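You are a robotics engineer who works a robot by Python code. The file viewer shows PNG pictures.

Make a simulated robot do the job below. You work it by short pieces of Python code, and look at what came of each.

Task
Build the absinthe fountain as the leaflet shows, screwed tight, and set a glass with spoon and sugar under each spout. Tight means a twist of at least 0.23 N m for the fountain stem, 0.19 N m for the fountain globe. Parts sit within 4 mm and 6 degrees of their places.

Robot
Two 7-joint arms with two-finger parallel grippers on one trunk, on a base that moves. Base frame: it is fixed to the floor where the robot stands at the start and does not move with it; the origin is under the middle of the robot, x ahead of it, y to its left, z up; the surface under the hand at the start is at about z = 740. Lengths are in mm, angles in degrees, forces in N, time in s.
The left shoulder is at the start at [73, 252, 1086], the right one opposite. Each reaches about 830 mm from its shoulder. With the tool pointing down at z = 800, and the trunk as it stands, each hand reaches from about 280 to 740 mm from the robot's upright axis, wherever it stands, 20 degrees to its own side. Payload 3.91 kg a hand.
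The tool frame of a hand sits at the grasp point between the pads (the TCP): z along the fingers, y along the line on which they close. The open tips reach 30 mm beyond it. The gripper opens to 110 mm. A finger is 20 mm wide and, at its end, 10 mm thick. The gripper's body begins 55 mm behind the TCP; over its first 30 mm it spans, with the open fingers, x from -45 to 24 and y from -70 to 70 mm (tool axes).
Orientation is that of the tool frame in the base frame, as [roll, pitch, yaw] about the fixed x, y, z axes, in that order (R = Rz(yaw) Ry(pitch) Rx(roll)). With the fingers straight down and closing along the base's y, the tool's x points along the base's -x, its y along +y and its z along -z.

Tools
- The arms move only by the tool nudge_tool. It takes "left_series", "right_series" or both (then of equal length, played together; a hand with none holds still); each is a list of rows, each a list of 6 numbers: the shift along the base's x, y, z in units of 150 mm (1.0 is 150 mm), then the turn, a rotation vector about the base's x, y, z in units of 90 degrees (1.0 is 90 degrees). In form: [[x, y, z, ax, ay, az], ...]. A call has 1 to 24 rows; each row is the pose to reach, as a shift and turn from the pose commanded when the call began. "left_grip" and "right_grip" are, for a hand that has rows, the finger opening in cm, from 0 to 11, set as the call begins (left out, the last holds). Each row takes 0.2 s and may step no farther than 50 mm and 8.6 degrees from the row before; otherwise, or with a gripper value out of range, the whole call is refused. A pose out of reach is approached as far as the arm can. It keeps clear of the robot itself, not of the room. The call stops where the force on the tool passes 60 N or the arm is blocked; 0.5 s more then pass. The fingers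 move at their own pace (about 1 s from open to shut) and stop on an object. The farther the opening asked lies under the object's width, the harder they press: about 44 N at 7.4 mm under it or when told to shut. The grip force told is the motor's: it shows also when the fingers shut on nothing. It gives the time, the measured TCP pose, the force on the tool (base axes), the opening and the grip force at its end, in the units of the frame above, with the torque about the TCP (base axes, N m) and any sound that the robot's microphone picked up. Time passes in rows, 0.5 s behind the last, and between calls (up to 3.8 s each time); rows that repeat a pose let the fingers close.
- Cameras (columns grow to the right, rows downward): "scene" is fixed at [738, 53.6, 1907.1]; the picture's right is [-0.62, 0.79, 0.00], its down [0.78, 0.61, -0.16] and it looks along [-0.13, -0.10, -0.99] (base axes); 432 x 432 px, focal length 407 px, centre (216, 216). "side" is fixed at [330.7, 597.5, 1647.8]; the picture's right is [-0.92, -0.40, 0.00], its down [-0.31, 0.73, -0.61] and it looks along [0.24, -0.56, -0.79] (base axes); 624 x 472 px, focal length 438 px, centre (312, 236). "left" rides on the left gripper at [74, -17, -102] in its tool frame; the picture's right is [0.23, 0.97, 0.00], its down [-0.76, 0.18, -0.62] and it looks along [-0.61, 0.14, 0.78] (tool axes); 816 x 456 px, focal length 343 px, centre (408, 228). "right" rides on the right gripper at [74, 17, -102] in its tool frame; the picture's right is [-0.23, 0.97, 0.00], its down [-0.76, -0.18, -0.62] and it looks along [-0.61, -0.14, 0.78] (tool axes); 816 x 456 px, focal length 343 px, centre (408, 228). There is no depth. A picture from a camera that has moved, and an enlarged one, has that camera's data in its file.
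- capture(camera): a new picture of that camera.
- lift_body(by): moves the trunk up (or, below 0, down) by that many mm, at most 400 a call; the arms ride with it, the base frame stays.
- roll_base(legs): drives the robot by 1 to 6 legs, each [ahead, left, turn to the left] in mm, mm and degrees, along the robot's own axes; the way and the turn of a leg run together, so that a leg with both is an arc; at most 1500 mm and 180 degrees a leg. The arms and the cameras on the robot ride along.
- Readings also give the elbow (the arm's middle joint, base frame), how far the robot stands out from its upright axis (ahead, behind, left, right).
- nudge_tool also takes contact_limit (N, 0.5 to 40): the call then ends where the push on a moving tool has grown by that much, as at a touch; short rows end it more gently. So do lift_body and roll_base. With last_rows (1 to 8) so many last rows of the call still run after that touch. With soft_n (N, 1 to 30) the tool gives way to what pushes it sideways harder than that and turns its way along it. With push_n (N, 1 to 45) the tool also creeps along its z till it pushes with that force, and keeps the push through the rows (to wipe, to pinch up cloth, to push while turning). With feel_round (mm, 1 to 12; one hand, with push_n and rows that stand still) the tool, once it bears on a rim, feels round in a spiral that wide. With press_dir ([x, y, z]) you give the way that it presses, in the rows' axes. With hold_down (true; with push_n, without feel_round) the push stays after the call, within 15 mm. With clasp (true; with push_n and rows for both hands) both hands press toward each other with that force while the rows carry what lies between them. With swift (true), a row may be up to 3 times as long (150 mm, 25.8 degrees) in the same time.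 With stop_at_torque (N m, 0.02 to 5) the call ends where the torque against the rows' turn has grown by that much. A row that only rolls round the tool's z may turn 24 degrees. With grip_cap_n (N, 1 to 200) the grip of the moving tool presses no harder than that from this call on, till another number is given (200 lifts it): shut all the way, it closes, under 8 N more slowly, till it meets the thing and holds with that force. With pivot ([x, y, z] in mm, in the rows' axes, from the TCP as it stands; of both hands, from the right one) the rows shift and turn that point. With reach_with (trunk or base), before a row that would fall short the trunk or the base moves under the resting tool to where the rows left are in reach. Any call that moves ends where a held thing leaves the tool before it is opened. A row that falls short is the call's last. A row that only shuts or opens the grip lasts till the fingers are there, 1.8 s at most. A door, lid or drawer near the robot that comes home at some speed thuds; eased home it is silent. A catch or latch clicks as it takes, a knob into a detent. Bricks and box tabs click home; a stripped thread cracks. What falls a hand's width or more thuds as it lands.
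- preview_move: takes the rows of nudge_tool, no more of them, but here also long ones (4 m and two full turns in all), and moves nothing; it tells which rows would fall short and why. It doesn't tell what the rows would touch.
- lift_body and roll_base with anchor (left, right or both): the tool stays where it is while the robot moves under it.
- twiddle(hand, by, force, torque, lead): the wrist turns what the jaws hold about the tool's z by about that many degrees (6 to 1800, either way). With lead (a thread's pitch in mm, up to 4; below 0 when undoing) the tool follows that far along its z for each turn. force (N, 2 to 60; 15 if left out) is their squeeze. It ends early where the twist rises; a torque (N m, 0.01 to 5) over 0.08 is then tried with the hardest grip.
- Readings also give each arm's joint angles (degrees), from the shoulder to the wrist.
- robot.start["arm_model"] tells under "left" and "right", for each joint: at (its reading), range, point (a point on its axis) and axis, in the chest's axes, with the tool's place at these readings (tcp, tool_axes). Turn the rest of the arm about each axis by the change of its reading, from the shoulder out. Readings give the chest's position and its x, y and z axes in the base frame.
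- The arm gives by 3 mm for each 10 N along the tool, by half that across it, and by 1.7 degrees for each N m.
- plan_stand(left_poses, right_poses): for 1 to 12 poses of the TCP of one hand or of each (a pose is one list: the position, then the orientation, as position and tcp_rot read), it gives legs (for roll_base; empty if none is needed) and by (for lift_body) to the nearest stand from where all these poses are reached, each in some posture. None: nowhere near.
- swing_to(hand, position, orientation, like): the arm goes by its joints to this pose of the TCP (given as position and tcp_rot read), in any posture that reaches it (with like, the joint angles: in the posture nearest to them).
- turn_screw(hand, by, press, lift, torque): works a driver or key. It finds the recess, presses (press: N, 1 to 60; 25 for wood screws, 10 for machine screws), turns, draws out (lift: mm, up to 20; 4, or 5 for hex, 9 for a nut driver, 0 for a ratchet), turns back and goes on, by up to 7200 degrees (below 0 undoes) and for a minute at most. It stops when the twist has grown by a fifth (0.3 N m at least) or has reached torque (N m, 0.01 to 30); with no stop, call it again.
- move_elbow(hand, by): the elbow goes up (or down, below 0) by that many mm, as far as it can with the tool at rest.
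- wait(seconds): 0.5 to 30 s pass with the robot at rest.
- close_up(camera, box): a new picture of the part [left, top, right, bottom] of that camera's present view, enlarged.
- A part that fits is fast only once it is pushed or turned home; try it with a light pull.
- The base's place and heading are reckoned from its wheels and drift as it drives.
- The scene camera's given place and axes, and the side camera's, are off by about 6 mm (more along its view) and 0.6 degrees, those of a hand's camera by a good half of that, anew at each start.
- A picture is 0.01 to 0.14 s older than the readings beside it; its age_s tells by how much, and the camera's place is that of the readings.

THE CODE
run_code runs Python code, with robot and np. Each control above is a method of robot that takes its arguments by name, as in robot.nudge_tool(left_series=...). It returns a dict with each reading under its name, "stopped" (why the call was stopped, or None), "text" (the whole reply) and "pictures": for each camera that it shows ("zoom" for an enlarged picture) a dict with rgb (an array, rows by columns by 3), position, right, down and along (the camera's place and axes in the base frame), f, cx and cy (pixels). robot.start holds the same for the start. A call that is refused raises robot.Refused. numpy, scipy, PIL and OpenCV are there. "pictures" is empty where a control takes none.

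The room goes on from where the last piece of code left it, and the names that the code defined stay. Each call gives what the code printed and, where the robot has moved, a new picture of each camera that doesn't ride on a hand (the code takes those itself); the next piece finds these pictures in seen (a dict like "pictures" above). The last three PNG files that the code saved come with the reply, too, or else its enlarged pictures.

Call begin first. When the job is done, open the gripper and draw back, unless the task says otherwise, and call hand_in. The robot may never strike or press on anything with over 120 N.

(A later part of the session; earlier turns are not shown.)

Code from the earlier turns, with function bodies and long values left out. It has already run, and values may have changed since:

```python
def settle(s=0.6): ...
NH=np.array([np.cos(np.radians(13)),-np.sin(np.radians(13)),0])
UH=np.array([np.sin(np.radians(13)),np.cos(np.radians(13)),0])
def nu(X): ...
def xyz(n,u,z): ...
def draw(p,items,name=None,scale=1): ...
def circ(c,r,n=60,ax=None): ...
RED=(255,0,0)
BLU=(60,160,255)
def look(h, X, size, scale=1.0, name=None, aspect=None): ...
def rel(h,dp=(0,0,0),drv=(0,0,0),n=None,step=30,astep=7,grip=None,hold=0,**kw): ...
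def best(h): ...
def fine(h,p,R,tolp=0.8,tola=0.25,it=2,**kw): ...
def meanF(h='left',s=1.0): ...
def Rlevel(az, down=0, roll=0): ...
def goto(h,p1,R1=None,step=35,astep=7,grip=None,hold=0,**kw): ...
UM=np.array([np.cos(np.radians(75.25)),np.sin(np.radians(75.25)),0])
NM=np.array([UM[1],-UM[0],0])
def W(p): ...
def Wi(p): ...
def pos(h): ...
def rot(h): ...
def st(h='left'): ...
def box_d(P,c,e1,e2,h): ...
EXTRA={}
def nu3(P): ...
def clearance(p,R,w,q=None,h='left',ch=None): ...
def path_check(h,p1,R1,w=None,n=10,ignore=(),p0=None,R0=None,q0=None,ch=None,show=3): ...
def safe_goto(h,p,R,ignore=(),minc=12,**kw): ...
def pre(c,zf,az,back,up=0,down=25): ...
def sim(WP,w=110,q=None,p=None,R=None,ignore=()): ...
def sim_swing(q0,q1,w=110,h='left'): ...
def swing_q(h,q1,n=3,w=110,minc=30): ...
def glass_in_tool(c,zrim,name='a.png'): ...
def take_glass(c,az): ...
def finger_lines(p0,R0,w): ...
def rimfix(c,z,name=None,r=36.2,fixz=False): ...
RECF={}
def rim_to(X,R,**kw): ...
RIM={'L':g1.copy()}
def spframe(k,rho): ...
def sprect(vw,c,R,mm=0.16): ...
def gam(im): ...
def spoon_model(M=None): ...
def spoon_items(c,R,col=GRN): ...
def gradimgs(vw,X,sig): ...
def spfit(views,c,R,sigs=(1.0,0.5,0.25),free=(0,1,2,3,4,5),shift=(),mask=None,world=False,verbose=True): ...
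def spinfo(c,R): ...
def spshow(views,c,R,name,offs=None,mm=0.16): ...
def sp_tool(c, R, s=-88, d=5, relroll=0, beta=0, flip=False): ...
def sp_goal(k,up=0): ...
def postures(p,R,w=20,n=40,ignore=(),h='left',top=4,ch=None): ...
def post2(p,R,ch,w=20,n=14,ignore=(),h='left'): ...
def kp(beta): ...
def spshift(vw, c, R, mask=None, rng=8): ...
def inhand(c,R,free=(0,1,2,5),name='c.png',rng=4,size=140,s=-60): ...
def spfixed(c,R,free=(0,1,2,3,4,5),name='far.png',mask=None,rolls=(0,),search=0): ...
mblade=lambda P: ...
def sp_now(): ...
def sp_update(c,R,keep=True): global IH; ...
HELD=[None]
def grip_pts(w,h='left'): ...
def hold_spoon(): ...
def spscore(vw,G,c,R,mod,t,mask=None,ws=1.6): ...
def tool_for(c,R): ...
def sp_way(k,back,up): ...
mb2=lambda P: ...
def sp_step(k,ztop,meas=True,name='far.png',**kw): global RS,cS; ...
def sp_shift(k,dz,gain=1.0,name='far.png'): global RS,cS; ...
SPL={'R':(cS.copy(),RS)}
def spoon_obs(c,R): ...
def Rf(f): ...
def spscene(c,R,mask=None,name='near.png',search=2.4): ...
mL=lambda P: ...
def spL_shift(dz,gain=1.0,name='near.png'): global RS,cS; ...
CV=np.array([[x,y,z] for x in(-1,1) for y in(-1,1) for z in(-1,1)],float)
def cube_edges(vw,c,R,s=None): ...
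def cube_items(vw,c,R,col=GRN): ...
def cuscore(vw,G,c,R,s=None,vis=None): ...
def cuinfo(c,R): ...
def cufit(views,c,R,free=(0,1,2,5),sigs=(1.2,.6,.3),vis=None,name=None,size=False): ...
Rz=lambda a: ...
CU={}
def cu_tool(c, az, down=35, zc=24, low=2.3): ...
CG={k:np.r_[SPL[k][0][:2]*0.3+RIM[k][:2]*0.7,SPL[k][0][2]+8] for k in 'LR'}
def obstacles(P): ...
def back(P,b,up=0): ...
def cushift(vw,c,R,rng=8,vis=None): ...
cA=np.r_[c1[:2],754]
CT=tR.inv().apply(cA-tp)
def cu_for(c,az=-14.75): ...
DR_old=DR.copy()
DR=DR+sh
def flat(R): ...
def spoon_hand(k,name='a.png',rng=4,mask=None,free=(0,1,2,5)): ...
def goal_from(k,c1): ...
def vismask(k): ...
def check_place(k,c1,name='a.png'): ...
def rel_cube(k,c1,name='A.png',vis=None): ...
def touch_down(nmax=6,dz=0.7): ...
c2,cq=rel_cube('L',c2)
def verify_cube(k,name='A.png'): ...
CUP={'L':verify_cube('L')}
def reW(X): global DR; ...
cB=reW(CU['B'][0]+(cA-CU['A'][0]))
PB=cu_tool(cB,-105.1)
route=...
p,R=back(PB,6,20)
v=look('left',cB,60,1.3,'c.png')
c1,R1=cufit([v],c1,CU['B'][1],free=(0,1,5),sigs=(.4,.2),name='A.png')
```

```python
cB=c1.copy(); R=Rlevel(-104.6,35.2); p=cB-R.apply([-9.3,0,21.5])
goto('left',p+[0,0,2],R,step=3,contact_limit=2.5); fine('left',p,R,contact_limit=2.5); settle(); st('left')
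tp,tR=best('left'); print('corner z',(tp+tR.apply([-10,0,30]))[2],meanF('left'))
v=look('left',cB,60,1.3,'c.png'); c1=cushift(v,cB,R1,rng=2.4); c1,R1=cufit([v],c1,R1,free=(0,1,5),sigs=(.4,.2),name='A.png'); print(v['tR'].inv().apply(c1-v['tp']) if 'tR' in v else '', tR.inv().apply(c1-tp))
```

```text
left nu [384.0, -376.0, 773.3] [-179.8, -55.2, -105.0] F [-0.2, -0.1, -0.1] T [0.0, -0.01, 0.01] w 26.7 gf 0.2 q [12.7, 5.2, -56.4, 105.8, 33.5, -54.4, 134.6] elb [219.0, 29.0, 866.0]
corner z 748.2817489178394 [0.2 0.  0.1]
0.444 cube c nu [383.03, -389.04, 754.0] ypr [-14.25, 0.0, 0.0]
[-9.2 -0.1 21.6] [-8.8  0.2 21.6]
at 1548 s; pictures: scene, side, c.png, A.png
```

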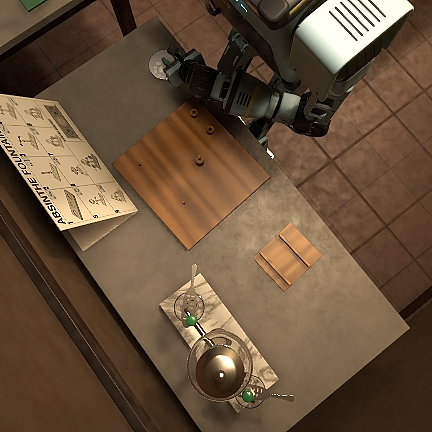

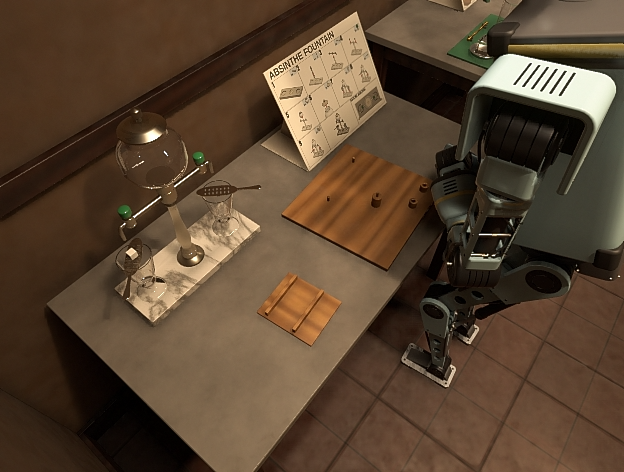

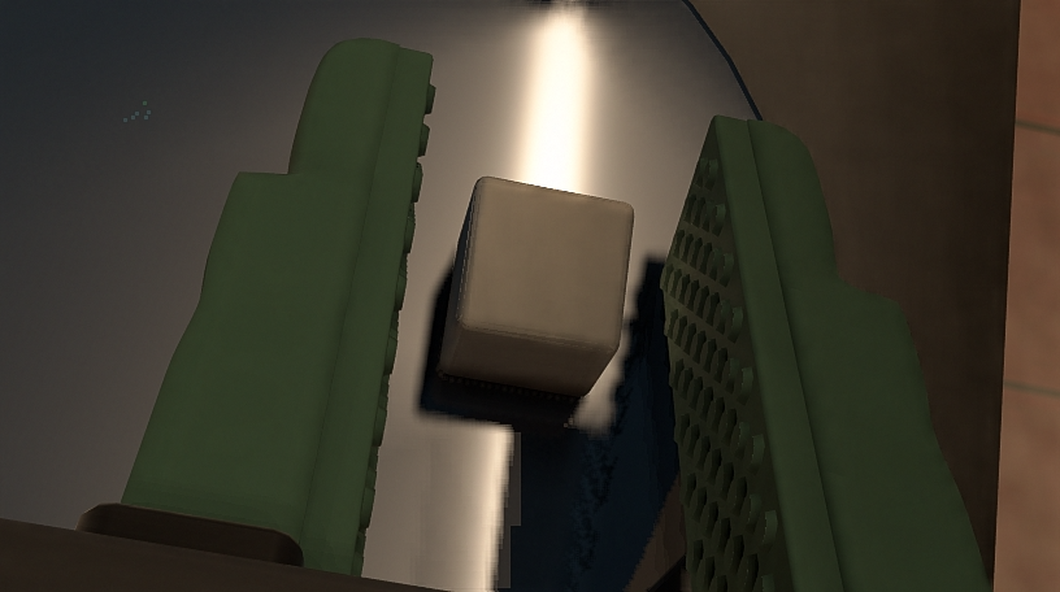

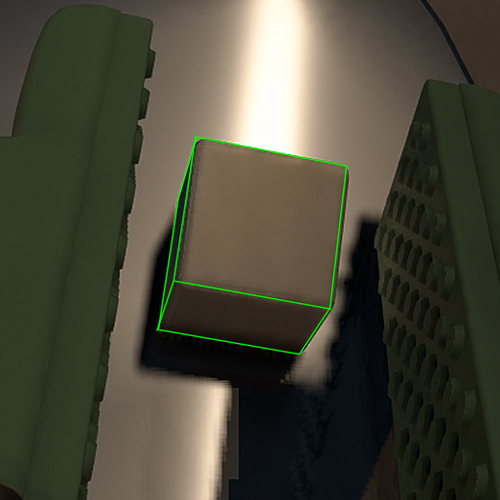

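```python
CT=np.array([-9.1,0.1,21.6]); DOWN=90+best('left')[1].as_euler('xyz',degrees=True)[1]; CRt=Rlevel(0,DOWN).inv(); print(DOWN)
r=rel('left',grip=0,hold=12,grip_cap_n=6); settle(); st('left')
r=rel('left',(0,0,14),n=4,hold=1); settle(); st('left'); HELD[0]=CT+CRt.apply(CV*8)
tp,tR=best('left'); v=look('left',tp+tR.apply(CT),60,1.3); draw(v,cube_items(v,v['tp']+v['tR'].apply(CT),v['tR']*CRt,RED),'c.png')
route=[(pos('left')+[0,0,35]+10*UH,rot('left')),(xyz(510,-220,850),Rlevel(-95,35)),(xyz(610,-20,885),Rlevel(-60,35)),(xyz(625,150,925),Rlevel(-28,35)),back(cu_for(CG['R']),125,16),back(cu_for(CG['R']),75,12)]
sim(route+[back(cu_for(CG['R']),0,7),cu_for(CG['R'])],w=16)
```

```text
34.76187619099136
left nu [384.0, -376.1, 773.4] [-179.8, -55.2, -105.0] F [-0.5, 0.6, -0.4] T [-0.01, 0.01, 0.03] w 15.3 gf 8.1 q [12.7, 5.2, -56.4, 105.8, 33.5, -54.4, 134.7] elb [219.0, 29.0, 866.0]
left nu [382.7, -375.5, 787.1] [-179.8, -55.3, -105.0] F [0.7, 0.1, -0.6] T [0.0, 0.0, 0.01] w 15.3 gf 8.5 q [12.5, 4.9, -56.2, 108.2, 32.6, -56.6, 136.0] elb [218.0, 27.0, 868.0]
  clear [(('finger', 'plate'), 18), (('finger', 'table'), 23), (('body', 'board'), 48)] q [6, 1, -50, 115, 30, -66, 132] mg 24 e 0
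    at [ 383. -365.  822.] elb [186.  10. 874.]
  clear [(('finger', 'plate'), 53), (('finger', 'table'), 57), (('body', 'board'), 59)] q [13, 11, -27, 122, 49, -74, 131] mg 21 e 0
    at [ 510. -220.  850.] elb [234.  77. 873.]
  clear [(('body', 'board'), 56), (('finger', 'board'), 57), (('finger', 'table'), 86)] q [10, 10, 6, 126, 49, -77, 139] mg 17 e 0
    at [610. -20. 885.] elb [221.  87. 875.]
  clear [(('finger', 'spoonR'), 53), (('finger', 'board'), 83), (('forearm', 'table'), 100)] q [17, 1, 33, 129, 39, -84, 145] mg 14 e 0
    at [625. 150. 925.] elb [253.  49. 870.]
  clear [(('finger', 'spoonR'), 52), (('forearm', 'board'), 74), (('upper', 'board'), 74)] q [28, -2, 42, 123, 28, -86, 144] mg 15 e 0
    at [652. 221. 937.] elb [318.  33. 878.]
  clear [(('finger', 'spoonR'), 27), (('finger', 'G1'), 34), (('finger', 'spout'), 60)] q [35, -3, 39, 115, 23, -83, 142] mg 20 e 0
    at [702. 219. 933.] elb [357.  28. 890.]
  clear [(('finger', 'spoonR'), 7), (('finger', 'G1'), 9), (('finger', 'spout'), 14)] q [46, -3, 38, 100, 17, -77, 140] mg 20 e 0
    at [777. 217. 928.] elb [411.  26. 915.]
  clear [(('finger', 'spoonR'), 0), (('finger', 'G1'), 2), (('finger', 'spout'), 14)] q [46, -4, 39, 100, 16, -76, 137] mg 19 e 0
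    at [777. 217. 921.] elb [413.  19. 916.]
at 1555 s; pictures: scene, side, c.png
```

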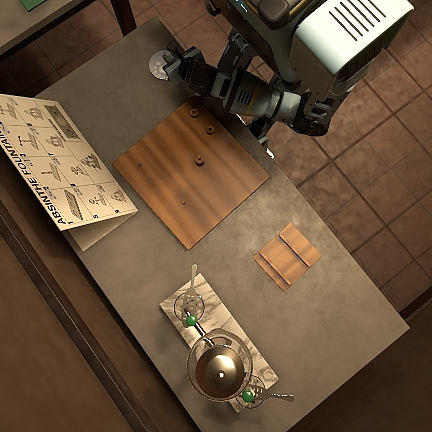

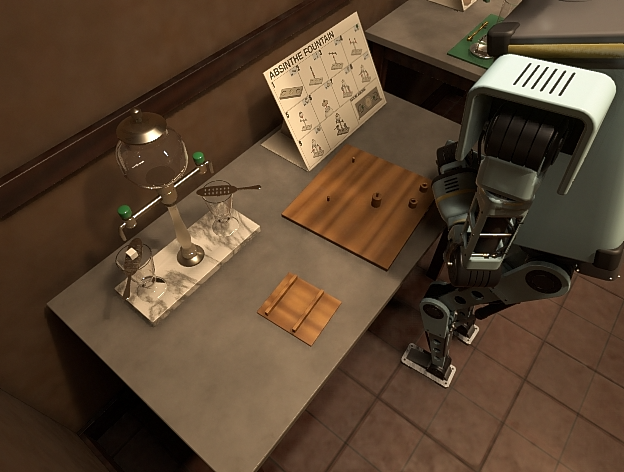

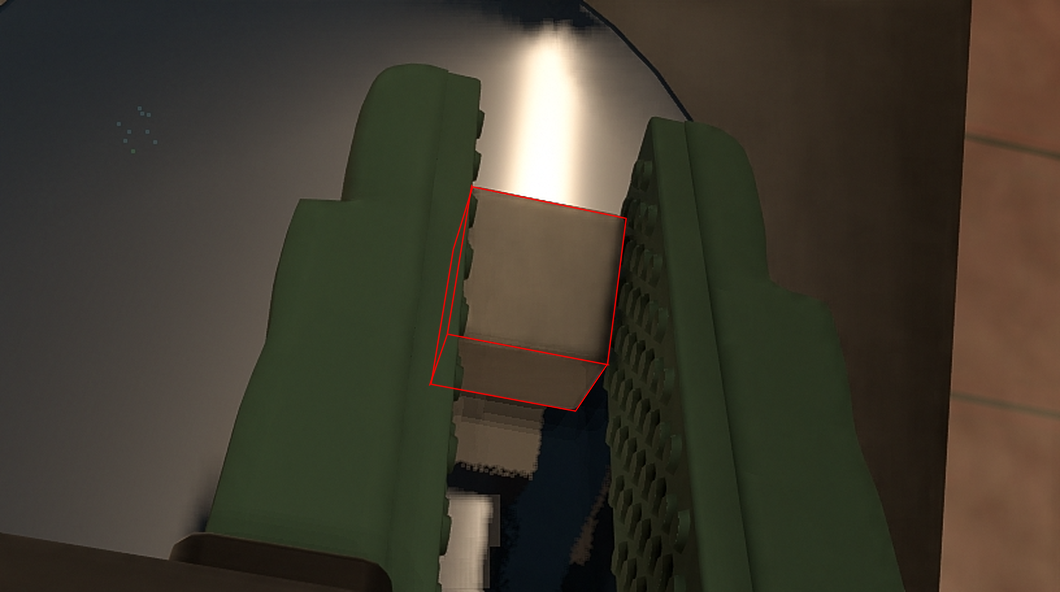

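```python
for p,R in route:
    safe_goto('left',p,R,step=18,astep=4,minc=8); st('left')
fine('left',*route[-1]); settle()
c1,R1,v1,tp,tR=spoon_hand('R',rng=6)
```

```text
left nu [382.4, -365.3, 823.2] [-179.8, -55.2, -105.0] F [-0.8, -0.5, 0.1] T [-0.01, 0.05, -0.01] w 15.3 gf 8.3 q [12.5, 5.7, -55.9, 115.9, 30.8, -62.6, 140.1] elb [217.0, 33.0, 870.0]
left nu [510.6, -220.6, 851.7] [180.0, -55.0, -95.1] F [-0.5, 0.0, 0.7] T [0.01, -0.02, -0.02] w 15.3 gf 7.7 q [19.3, 20.3, -35.2, 122.4, 52.1, -66.0, 139.3] elb [266.0, 128.0, 884.0]
left nu [609.1, -20.0, 883.5] [179.8, -55.0, -59.4] F [0.9, 0.4, 0.1] T [0.0, 0.03, -0.03] w 15.3 gf 8.2 q [10.5, 31.1, -6.7, 126.2, 52.9, -58.4, 154.9] elb [224.0, 192.0, 916.0]
left nu [627.6, 149.0, 926.0] [-179.8, -54.8, -28.3] F [-0.1, 0.2, 0.3] T [0.03, -0.02, 0.01] w 15.3 gf 8.3 q [11.0, 13.2, 25.3, 128.5, 42.5, -74.9, 156.3] elb [221.0, 115.0, 882.0]
goto left err [ 3.3 -1.6  2.1] 0.21 None
left nu [648.1, 221.7, 934.9] [-179.7, -55.3, -15.1] F [0.2, -0.3, -0.4] T [0.02, -0.01, -0.03] w 15.3 gf 8.3 q [19.9, 8.3, 33.7, 123.4, 33.4, -78.4, 155.8] elb [270.0, 92.0, 874.0]
left nu [703.7, 219.6, 933.3] [179.6, -55.0, -14.4] F [-0.2, 0.1, -0.3] T [0.02, 0.0, 0.01] w 15.3 gf 8.4 q [29.6, 6.7, 31.2, 114.3, 27.9, -78.1, 153.3] elb [325.0, 78.0, 881.0]
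spoon c nu [788.53, 218.36, 892.49] head 31.04 pitch 0.0 roll 0.0
   score 0.332 shifts []
hand minus fixed [-0.7  2.2 -0.7]
at 1576 s; pictures: scene, side, a.png
```

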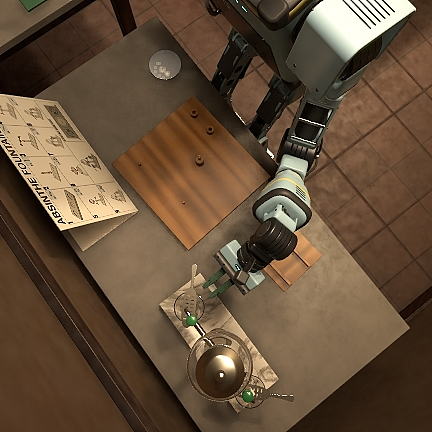

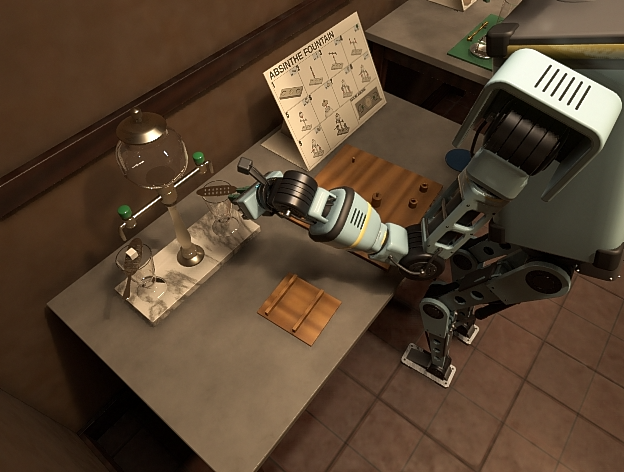

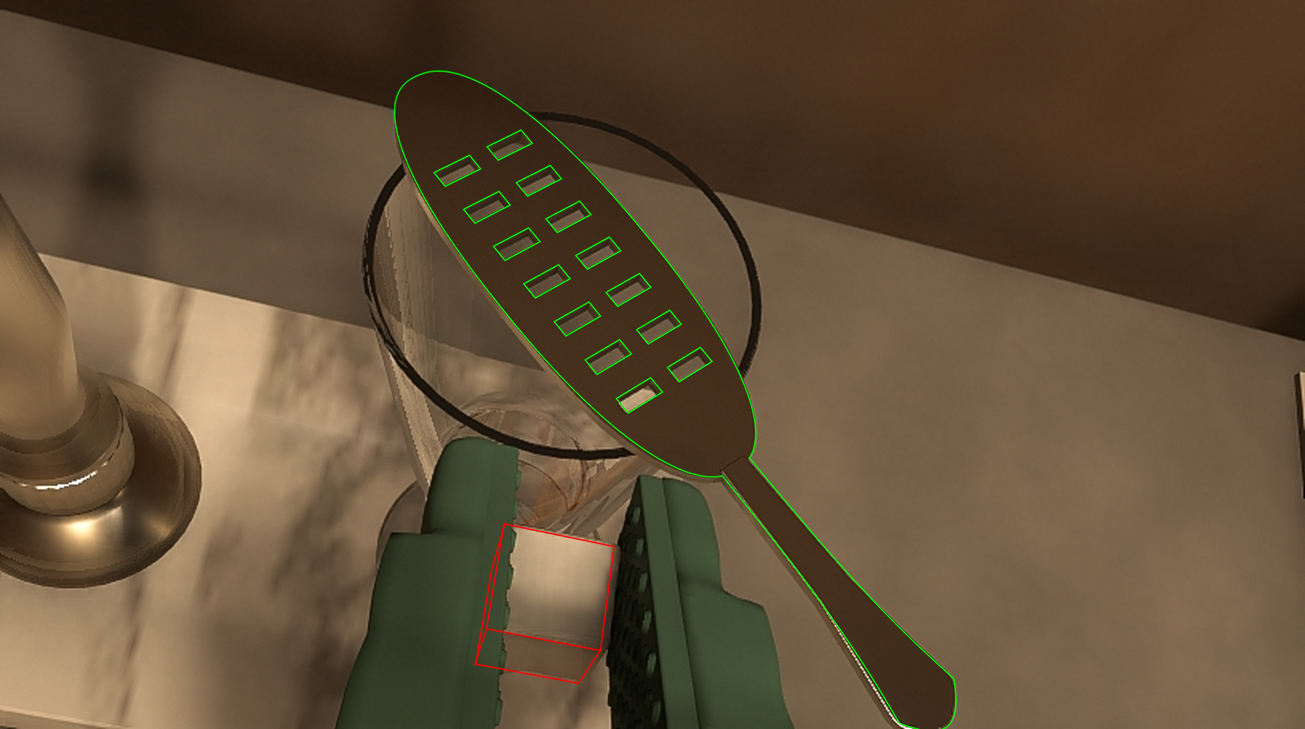

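```python
def check_place(k,c1,name='a.png'):
    v=look('left',c1+[0,0,4],78,1.6); tp,tR=v['tp'],v['tR']; R=flat(SPL[k][1]); m=vismask(k)
    c2,_,_=spfit([v],c1,R,free=(0,1),sigs=(.5,.3),mask=m,verbose=False); e=tp+tR.apply(CT)-goal_from(k,c2); print('refit minus earlier',nu(c2-c1),'cube minus goal',nu(e))
    v2=dict(v); v2['rgb']=gam(v['rgb'])
    draw(v2,spoon_items(c2,R)+[(circ(c2+RIM[k]-SPL[k][0],36),BLU,'line')]+cube_items(v,tp+tR.apply(CT),tR*CRt,RED),name); return c2,e
g=goal_from('R',c1); g[2]+=0.4
p,R=back(cu_for(g,-14.4),40,9); safe_goto('left',p,R,step=8,minc=6,contact_limit=2.5); fine('left',p,R)
p,R=back(cu_for(g,-14.4),0,7); safe_goto('left',p,R,step=6,minc=5,contact_limit=2.5); fine('left',p,R); settle(); st('left')
c2,err=check_place('R',c1)
look('side',RIM['R']+[0,0,80],260,1.4,'b.png')
```

```text
left nu [775.7, 219.8, 927.5] [-179.8, -55.2, -14.4] F [-0.1, 0.2, 0.9] T [0.0, -0.04, 0.0] w 15.3 gf 8.7 q [39.5, 7.0, 27.2, 100.1, 22.6, -72.2, 152.3] elb [377.0, 80.0, 903.0]
refit minus earlier [-0.   1.4  0. ] cube minus goal [-0.2 -1.6  7.1]
at 1587 s; pictures: scene, side, a.png, b.png
```

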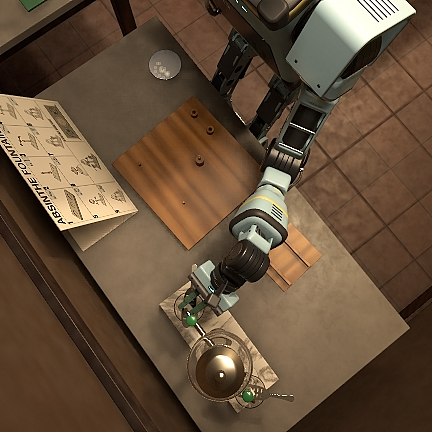

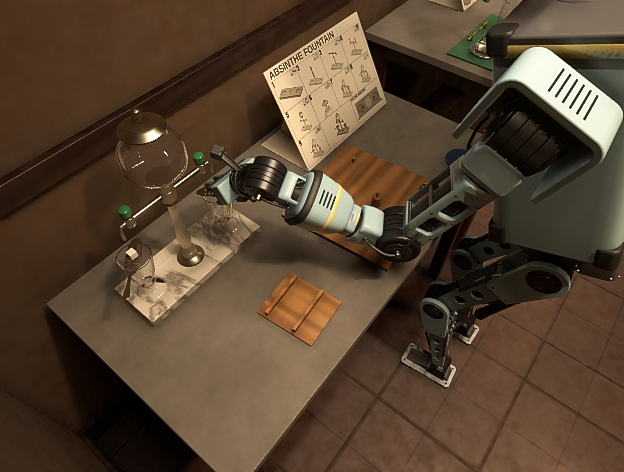

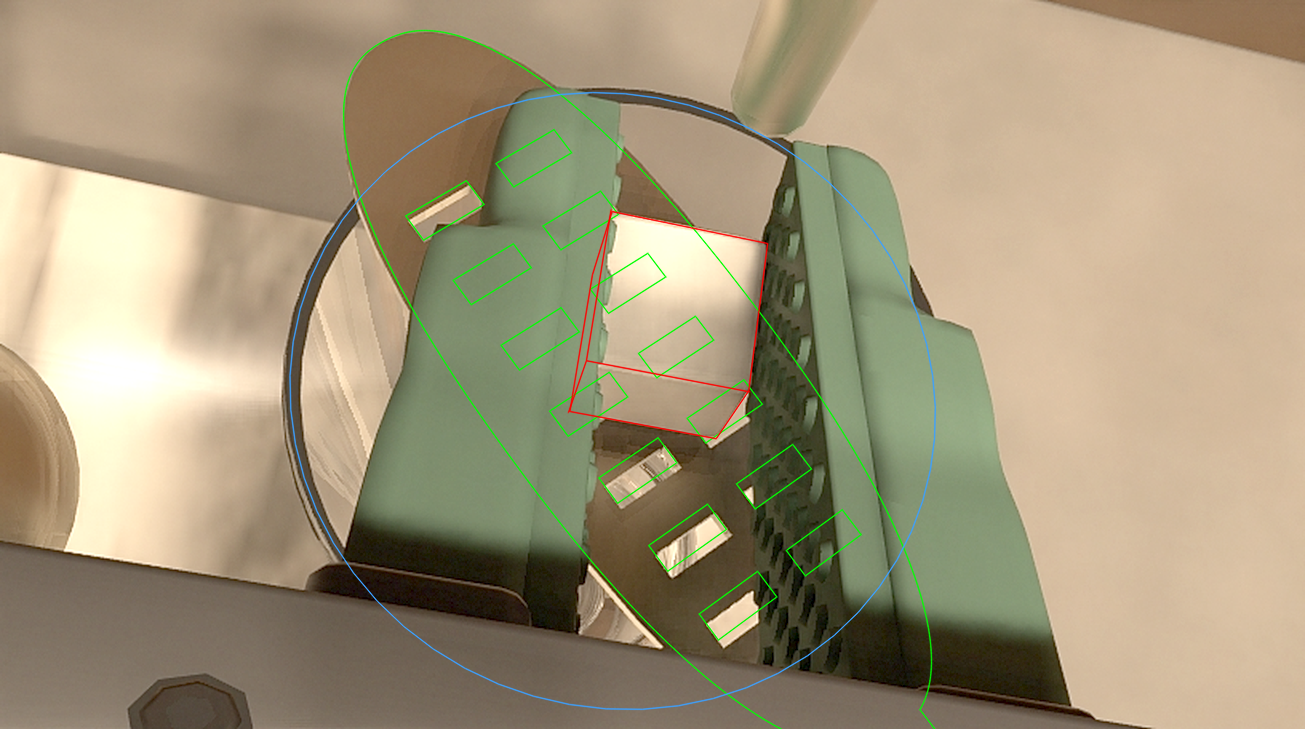

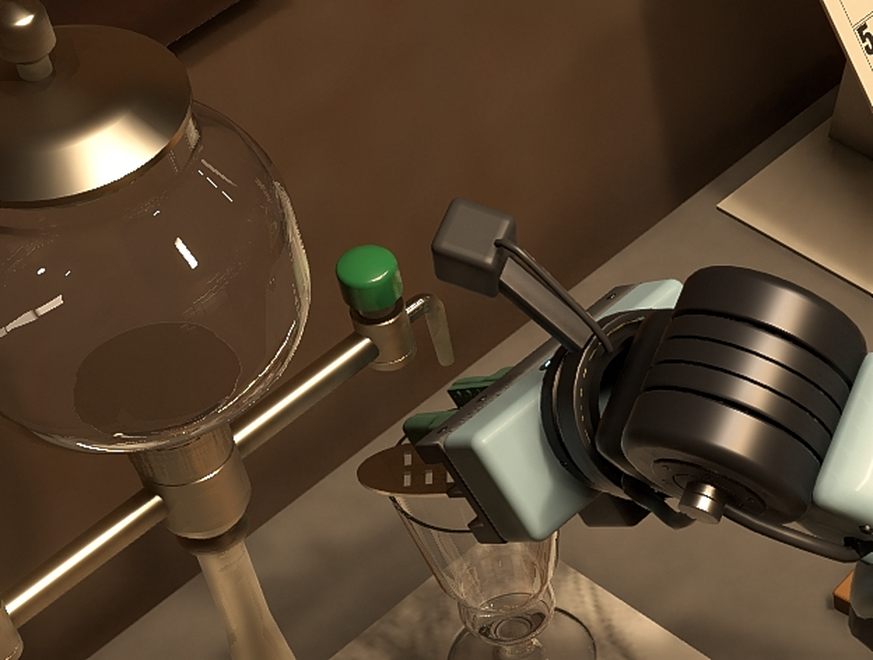

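```python
c2=c2+[0,0,0.7]
r=rel('left',1.2*UH+[0,0,-3.6],n=4,hold=2,contact_limit=2.5); settle(); st('left'); print(meanF('left'))
c2,err=check_place('R',c2)
```

```text
left nu [777.0, 219.8, 924.7] [-179.8, -55.2, -14.4] F [-0.6, 0.1, 0.4] T [0.04, 0.02, -0.02] w 15.3 gf 8.8 q [39.4, 7.0, 27.3, 99.6, 22.8, -71.7, 151.9] elb [381.0, 82.0, 901.0]
[-0.1  0.1 -0.3]
refit minus earlier [1.3 0.5 0. ] cube minus goal [ 0.5 -0.4  3.6]
at 1591 s; pictures: scene, side, a.png
```

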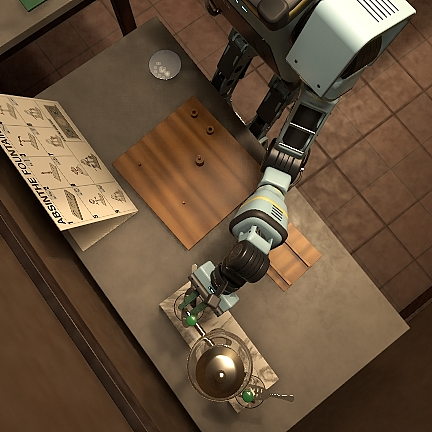

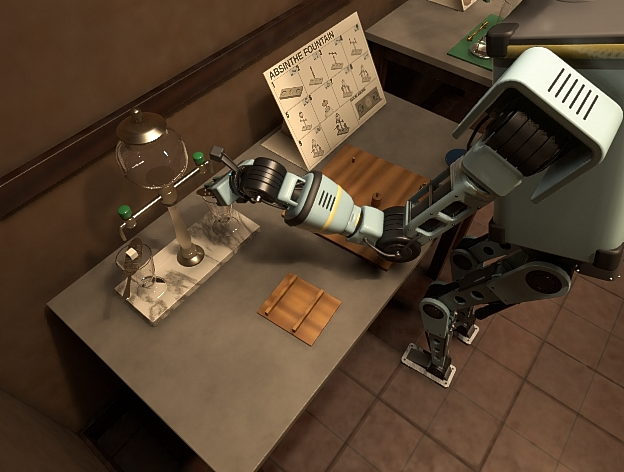

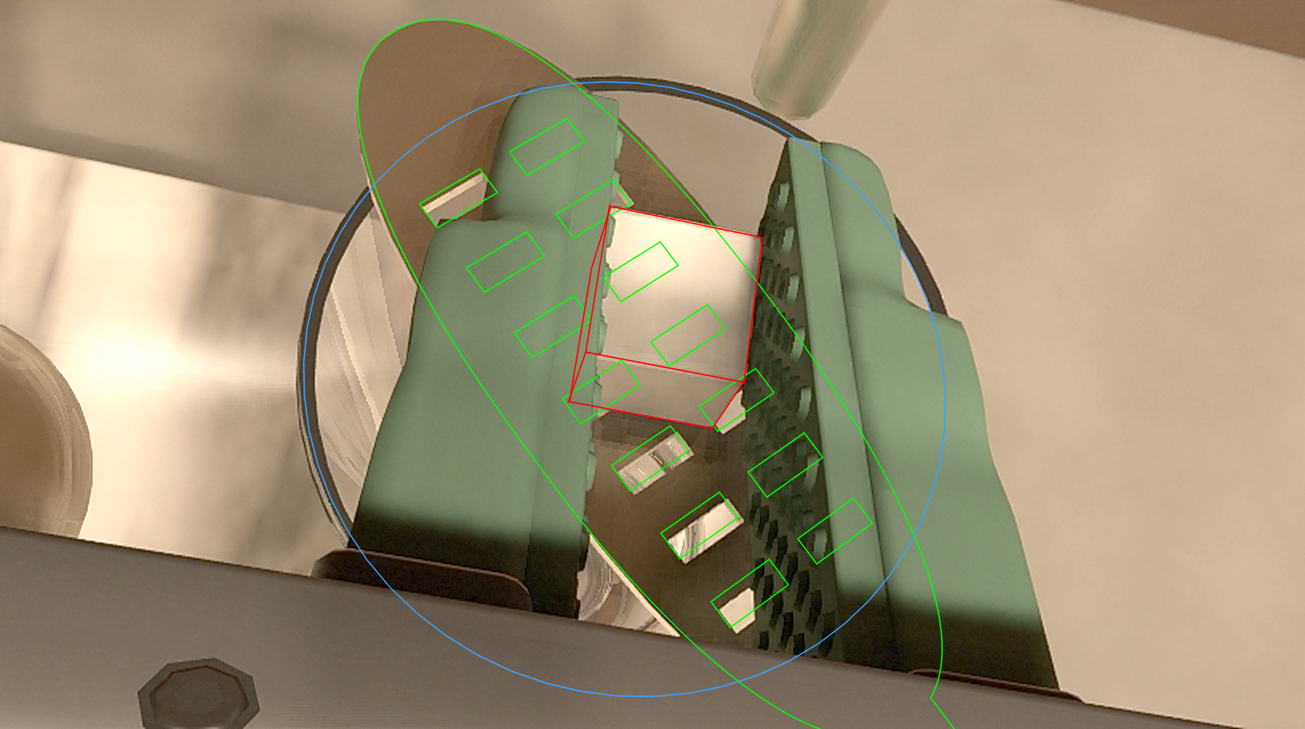

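```python
r=rel('left',-0.5*NH+[0,0,-0.8],n=2,hold=1); settle(); print(meanF('left'))
touch_down(nmax=7,dz=0.6)
c2,err=check_place('R',c2)
```

```text
[-0.1  0.2 -0.1]
[-0.09, -0.04, 0.2] cube z 903.6
[-0.18, -0.01, 0.12] cube z 901.7
[0.29, -0.22, -0.08] cube z 901.2
[0.38, -0.55, 2.48] cube z 901.2
refit minus earlier [-1.   0.1  0. ] cube minus goal [ 0.7 -1.7  0.4]
at 1606 s; pictures: scene, side, a.png
```

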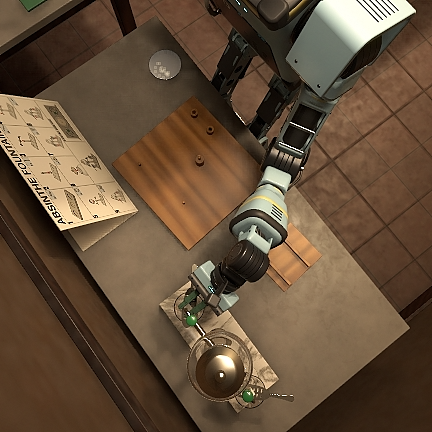

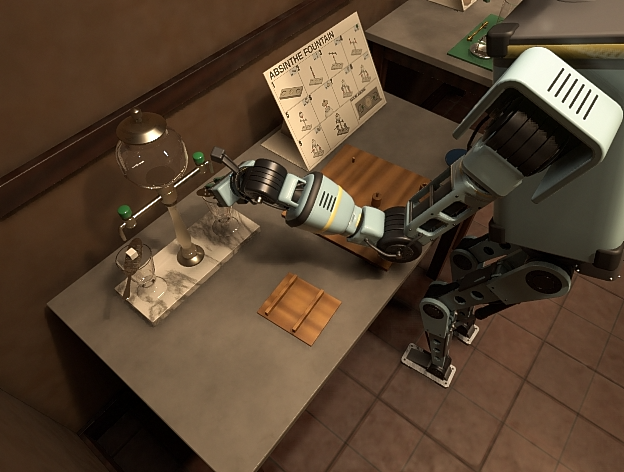

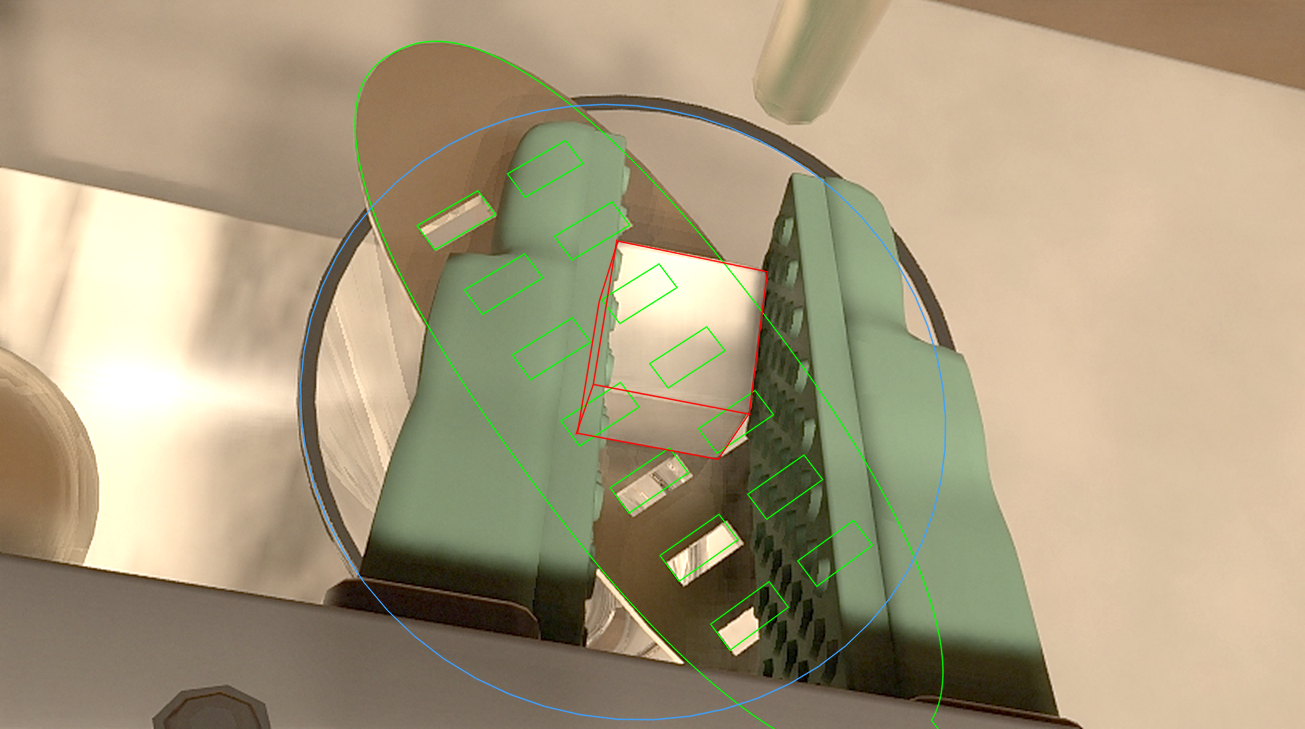

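```python
r=rel('left',(0,0,1.8),n=2,hold=1); settle()
r=rel('left',-0.3*NH+0.9*UH,n=2,hold=2); settle(); print(meanF('left'))
touch_down(nmax=6,dz=0.55)
c2,err=check_place('R',c2)
```

```text
[ 0.1  0.  -0.1]
[0.29, 0.21, -0.2] cube z 902.3
[0.03, -0.05, -0.29] cube z 902.3
[-0.04, -0.03, 0.3] cube z 901.6
[0.38, -0.48, 2.76] cube z 900.9
refit minus earlier [-0.6  0.1  0. ] cube minus goal [ 0.1 -0.9  0.3]
at 1622 s; pictures: scene, side, a.png
```

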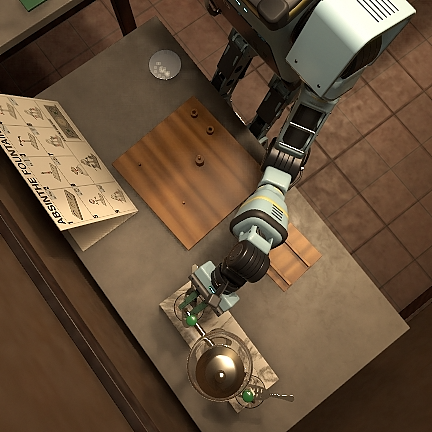

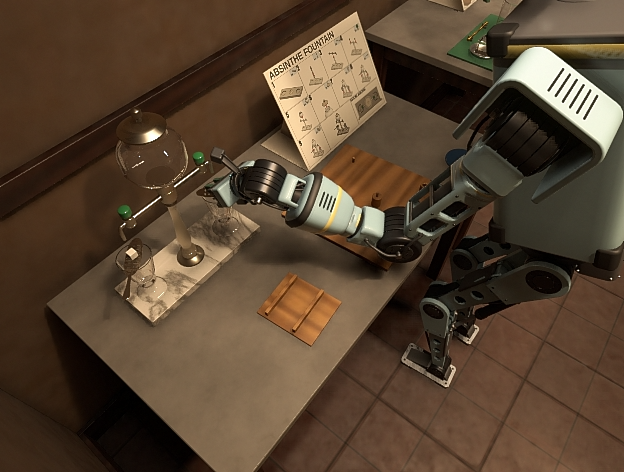

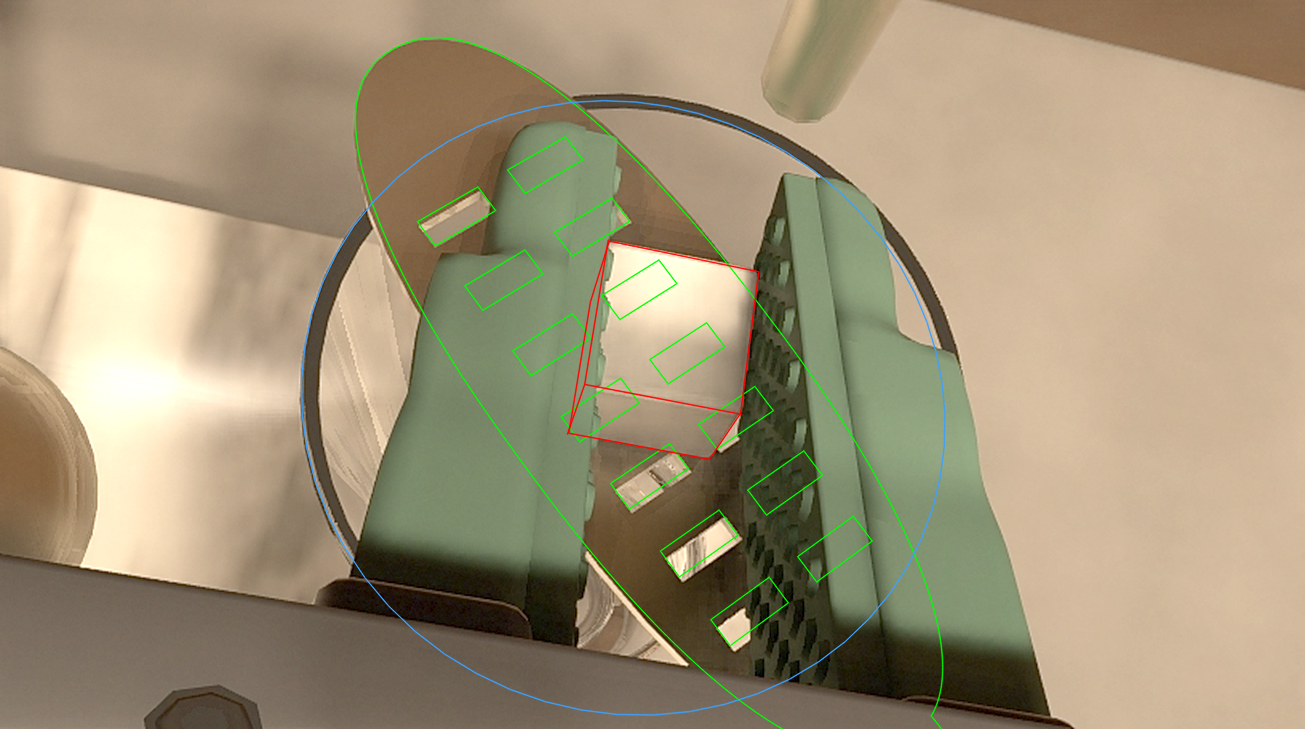

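```python
r=rel('left',grip=2.7,hold=8); settle(); st('left'); print(meanF('left')); HELD[0]=None
r=rel('left',(0,0,4),n=2,hold=1); r=rel('left',-NM*70+[0,0,8],step=8,contact_limit=2.5); settle(); st('left')
CUP['R']=verify_cube('R'); EXTRA['cubeR']=lambda P:box_d(P,CUP['R'][0],NM,UM,np.array([8,8,8.]))
```

```text
left nu [775.3, 219.7, 920.8] [179.4, -55.1, -14.0] F [-0.3, 0.4, -0.2] T [-0.03, 0.02, 0.02] w 27.4 gf 0.0 q [39.2, 6.8, 27.6, 99.3, 23.1, -71.5, 151.7] elb [378.0, 78.0, 902.0]
[-0.1 -0.  -0.2]
left nu [704.3, 221.6, 933.8] [179.4, -55.1, -14.0] F [1.4, 0.5, -0.7] T [0.0, 0.05, 0.01] w 27.4 gf 0.0 q [30.1, 6.1, 31.8, 113.8, 27.4, -78.1, 152.6] elb [326.0, 77.0, 886.0]
spoon c nu [788.48, 221.5, 894.47] head 30.8 pitch 0.0 roll 0.0
   score 0.307 shifts []
hand minus fixed [-0.8  5.4  1.3]
0.502 cube c nu [789.0, 221.05, 902.47] ypr [-14.6, 0.0, 0.0]
cube minus goal [ 0.6 -0.8  0. ]
at 1631 s; pictures: scene, side, c.png, A.png
```

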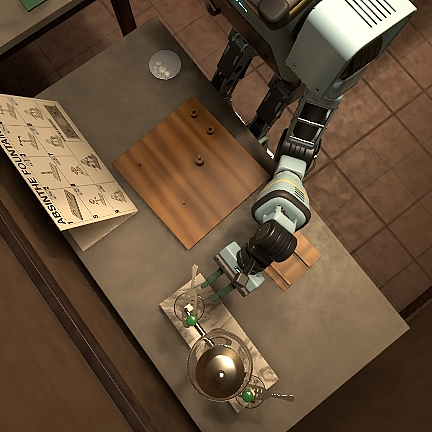

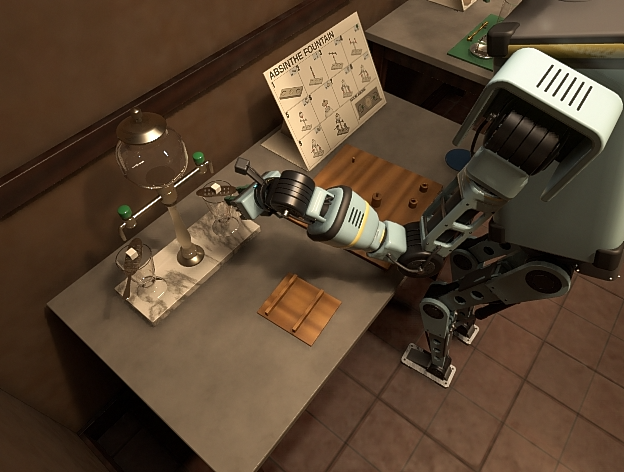

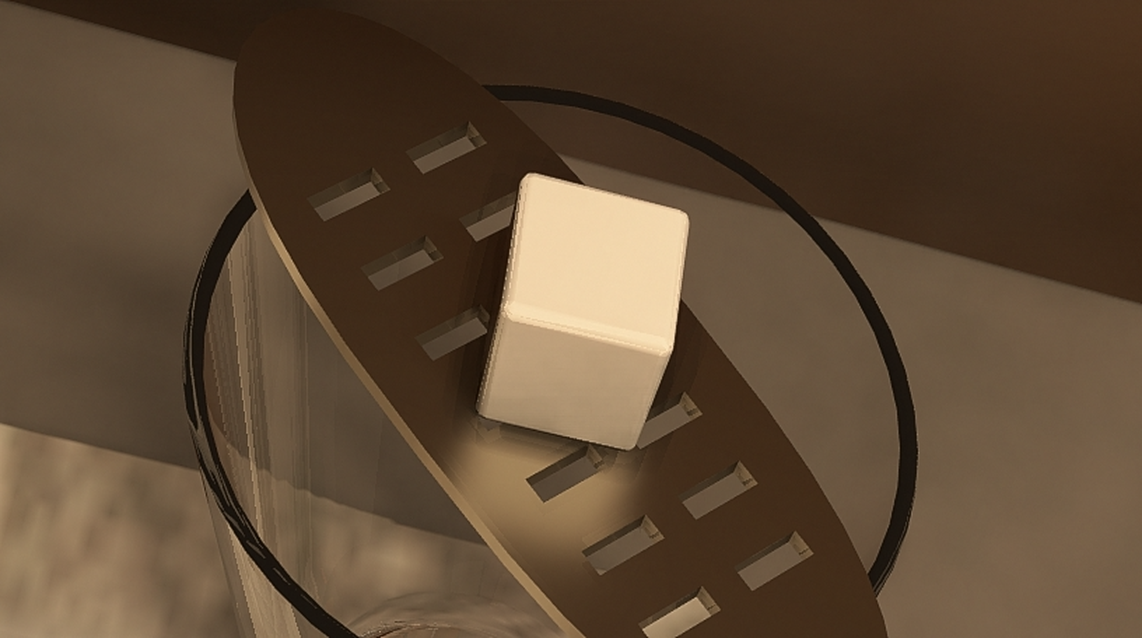

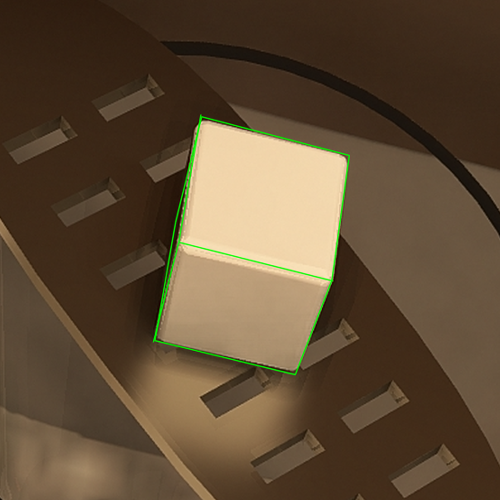

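```python
safe_goto('left',xyz(630,215,935),Rlevel(-20,35),step=15,astep=4); st('left')
safe_goto('left',xyz(580,20,900),Rlevel(-55,35),step=20,astep=4); st('left')
FIN={}
for k in 'LR':
    print('==',k)
    g,r_,V=rimfix(RIM[k],RIM[k][2])
    c_,R_,V=spfixed(SPL[k][0],flat(SPL[k][1]),search=3.2,free=(0,1,2,5),name=k+'.png',mask=lambda P:np.abs(P[:,0]-4)>20)
    V2=[look('scene',CUP[k][0],70,1.5),look('side',CUP[k][0],70,1.5)]
    cq,Rq=cufit(V2[1:],np.r_[CUP[k][0][:2]+(c_-SPL[k][0])[:2],c_[2]+8],CUP[k][1],free=(0,1,5),sigs=(.6,.3))
    FIN[k]=(g,c_,R_,cq,Rq)
    print('glass-recess',nu(g-RECF[k])[:2],'spoon-recess',nu(c_-RECF[k])[:2],'cube-recess',nu(cq-RECF[k])[:2])
look('side',xyz(790,336,950),520,2,'a.png')
```

```text
left nu [629.5, 214.1, 933.0] [-179.3, -54.9, -20.2] F [-0.2, 0.1, 0.2] T [0.01, 0.01, 0.0] w 27.4 gf 0.1 q [19.1, 6.0, 37.6, 125.0, 38.4, -82.5, 148.8] elb [267.0, 79.0, 875.0]
left nu [581.1, 21.5, 900.0] [179.7, -55.0, -55.0] F [-0.7, 0.2, 1.0] T [0.02, 0.02, 0.01] w 27.4 gf 0.2 q [8.1, 0.4, 19.9, 132.5, 49.8, -87.3, 133.4] elb [206.0, 37.0, 869.0]
== L
circle nu [797.89, 457.19, 891.14] r 36.05 n [47, 65] mad 0.1
search [798.6 456.1 893.6] [0.0, 0.0]
0.277 spoon c nu [798.41, 456.24, 893.68] head -61.21 pitch 0.0 roll 0.0
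0.514 cube c nu [798.38, 456.99, 901.68] ypr [-14.77, 0.0, 0.0]
glass-recess [0.4 0.2] spoon-recess [ 1.  -0.8] cube-recess [ 0.9 -0. ]
== R
circle nu [789.07, 216.63, 890.6] r 36.03 n [65, 68] mad 0.12
search [789.  217.  893.3] [0.4, 0.4]
0.302 spoon c nu [788.72, 217.49, 893.62] head 30.56 pitch 0.0 roll 0.0
0.454 cube c nu [789.29, 217.59, 901.62] ypr [-14.92, 0.0, 0.0]
glass-recess [-0.2  0. ] spoon-recess [-0.5  0.9] cube-recess [0. 1.]
at 1637 s; pictures: scene, side, L.png, R.png, a.png
```

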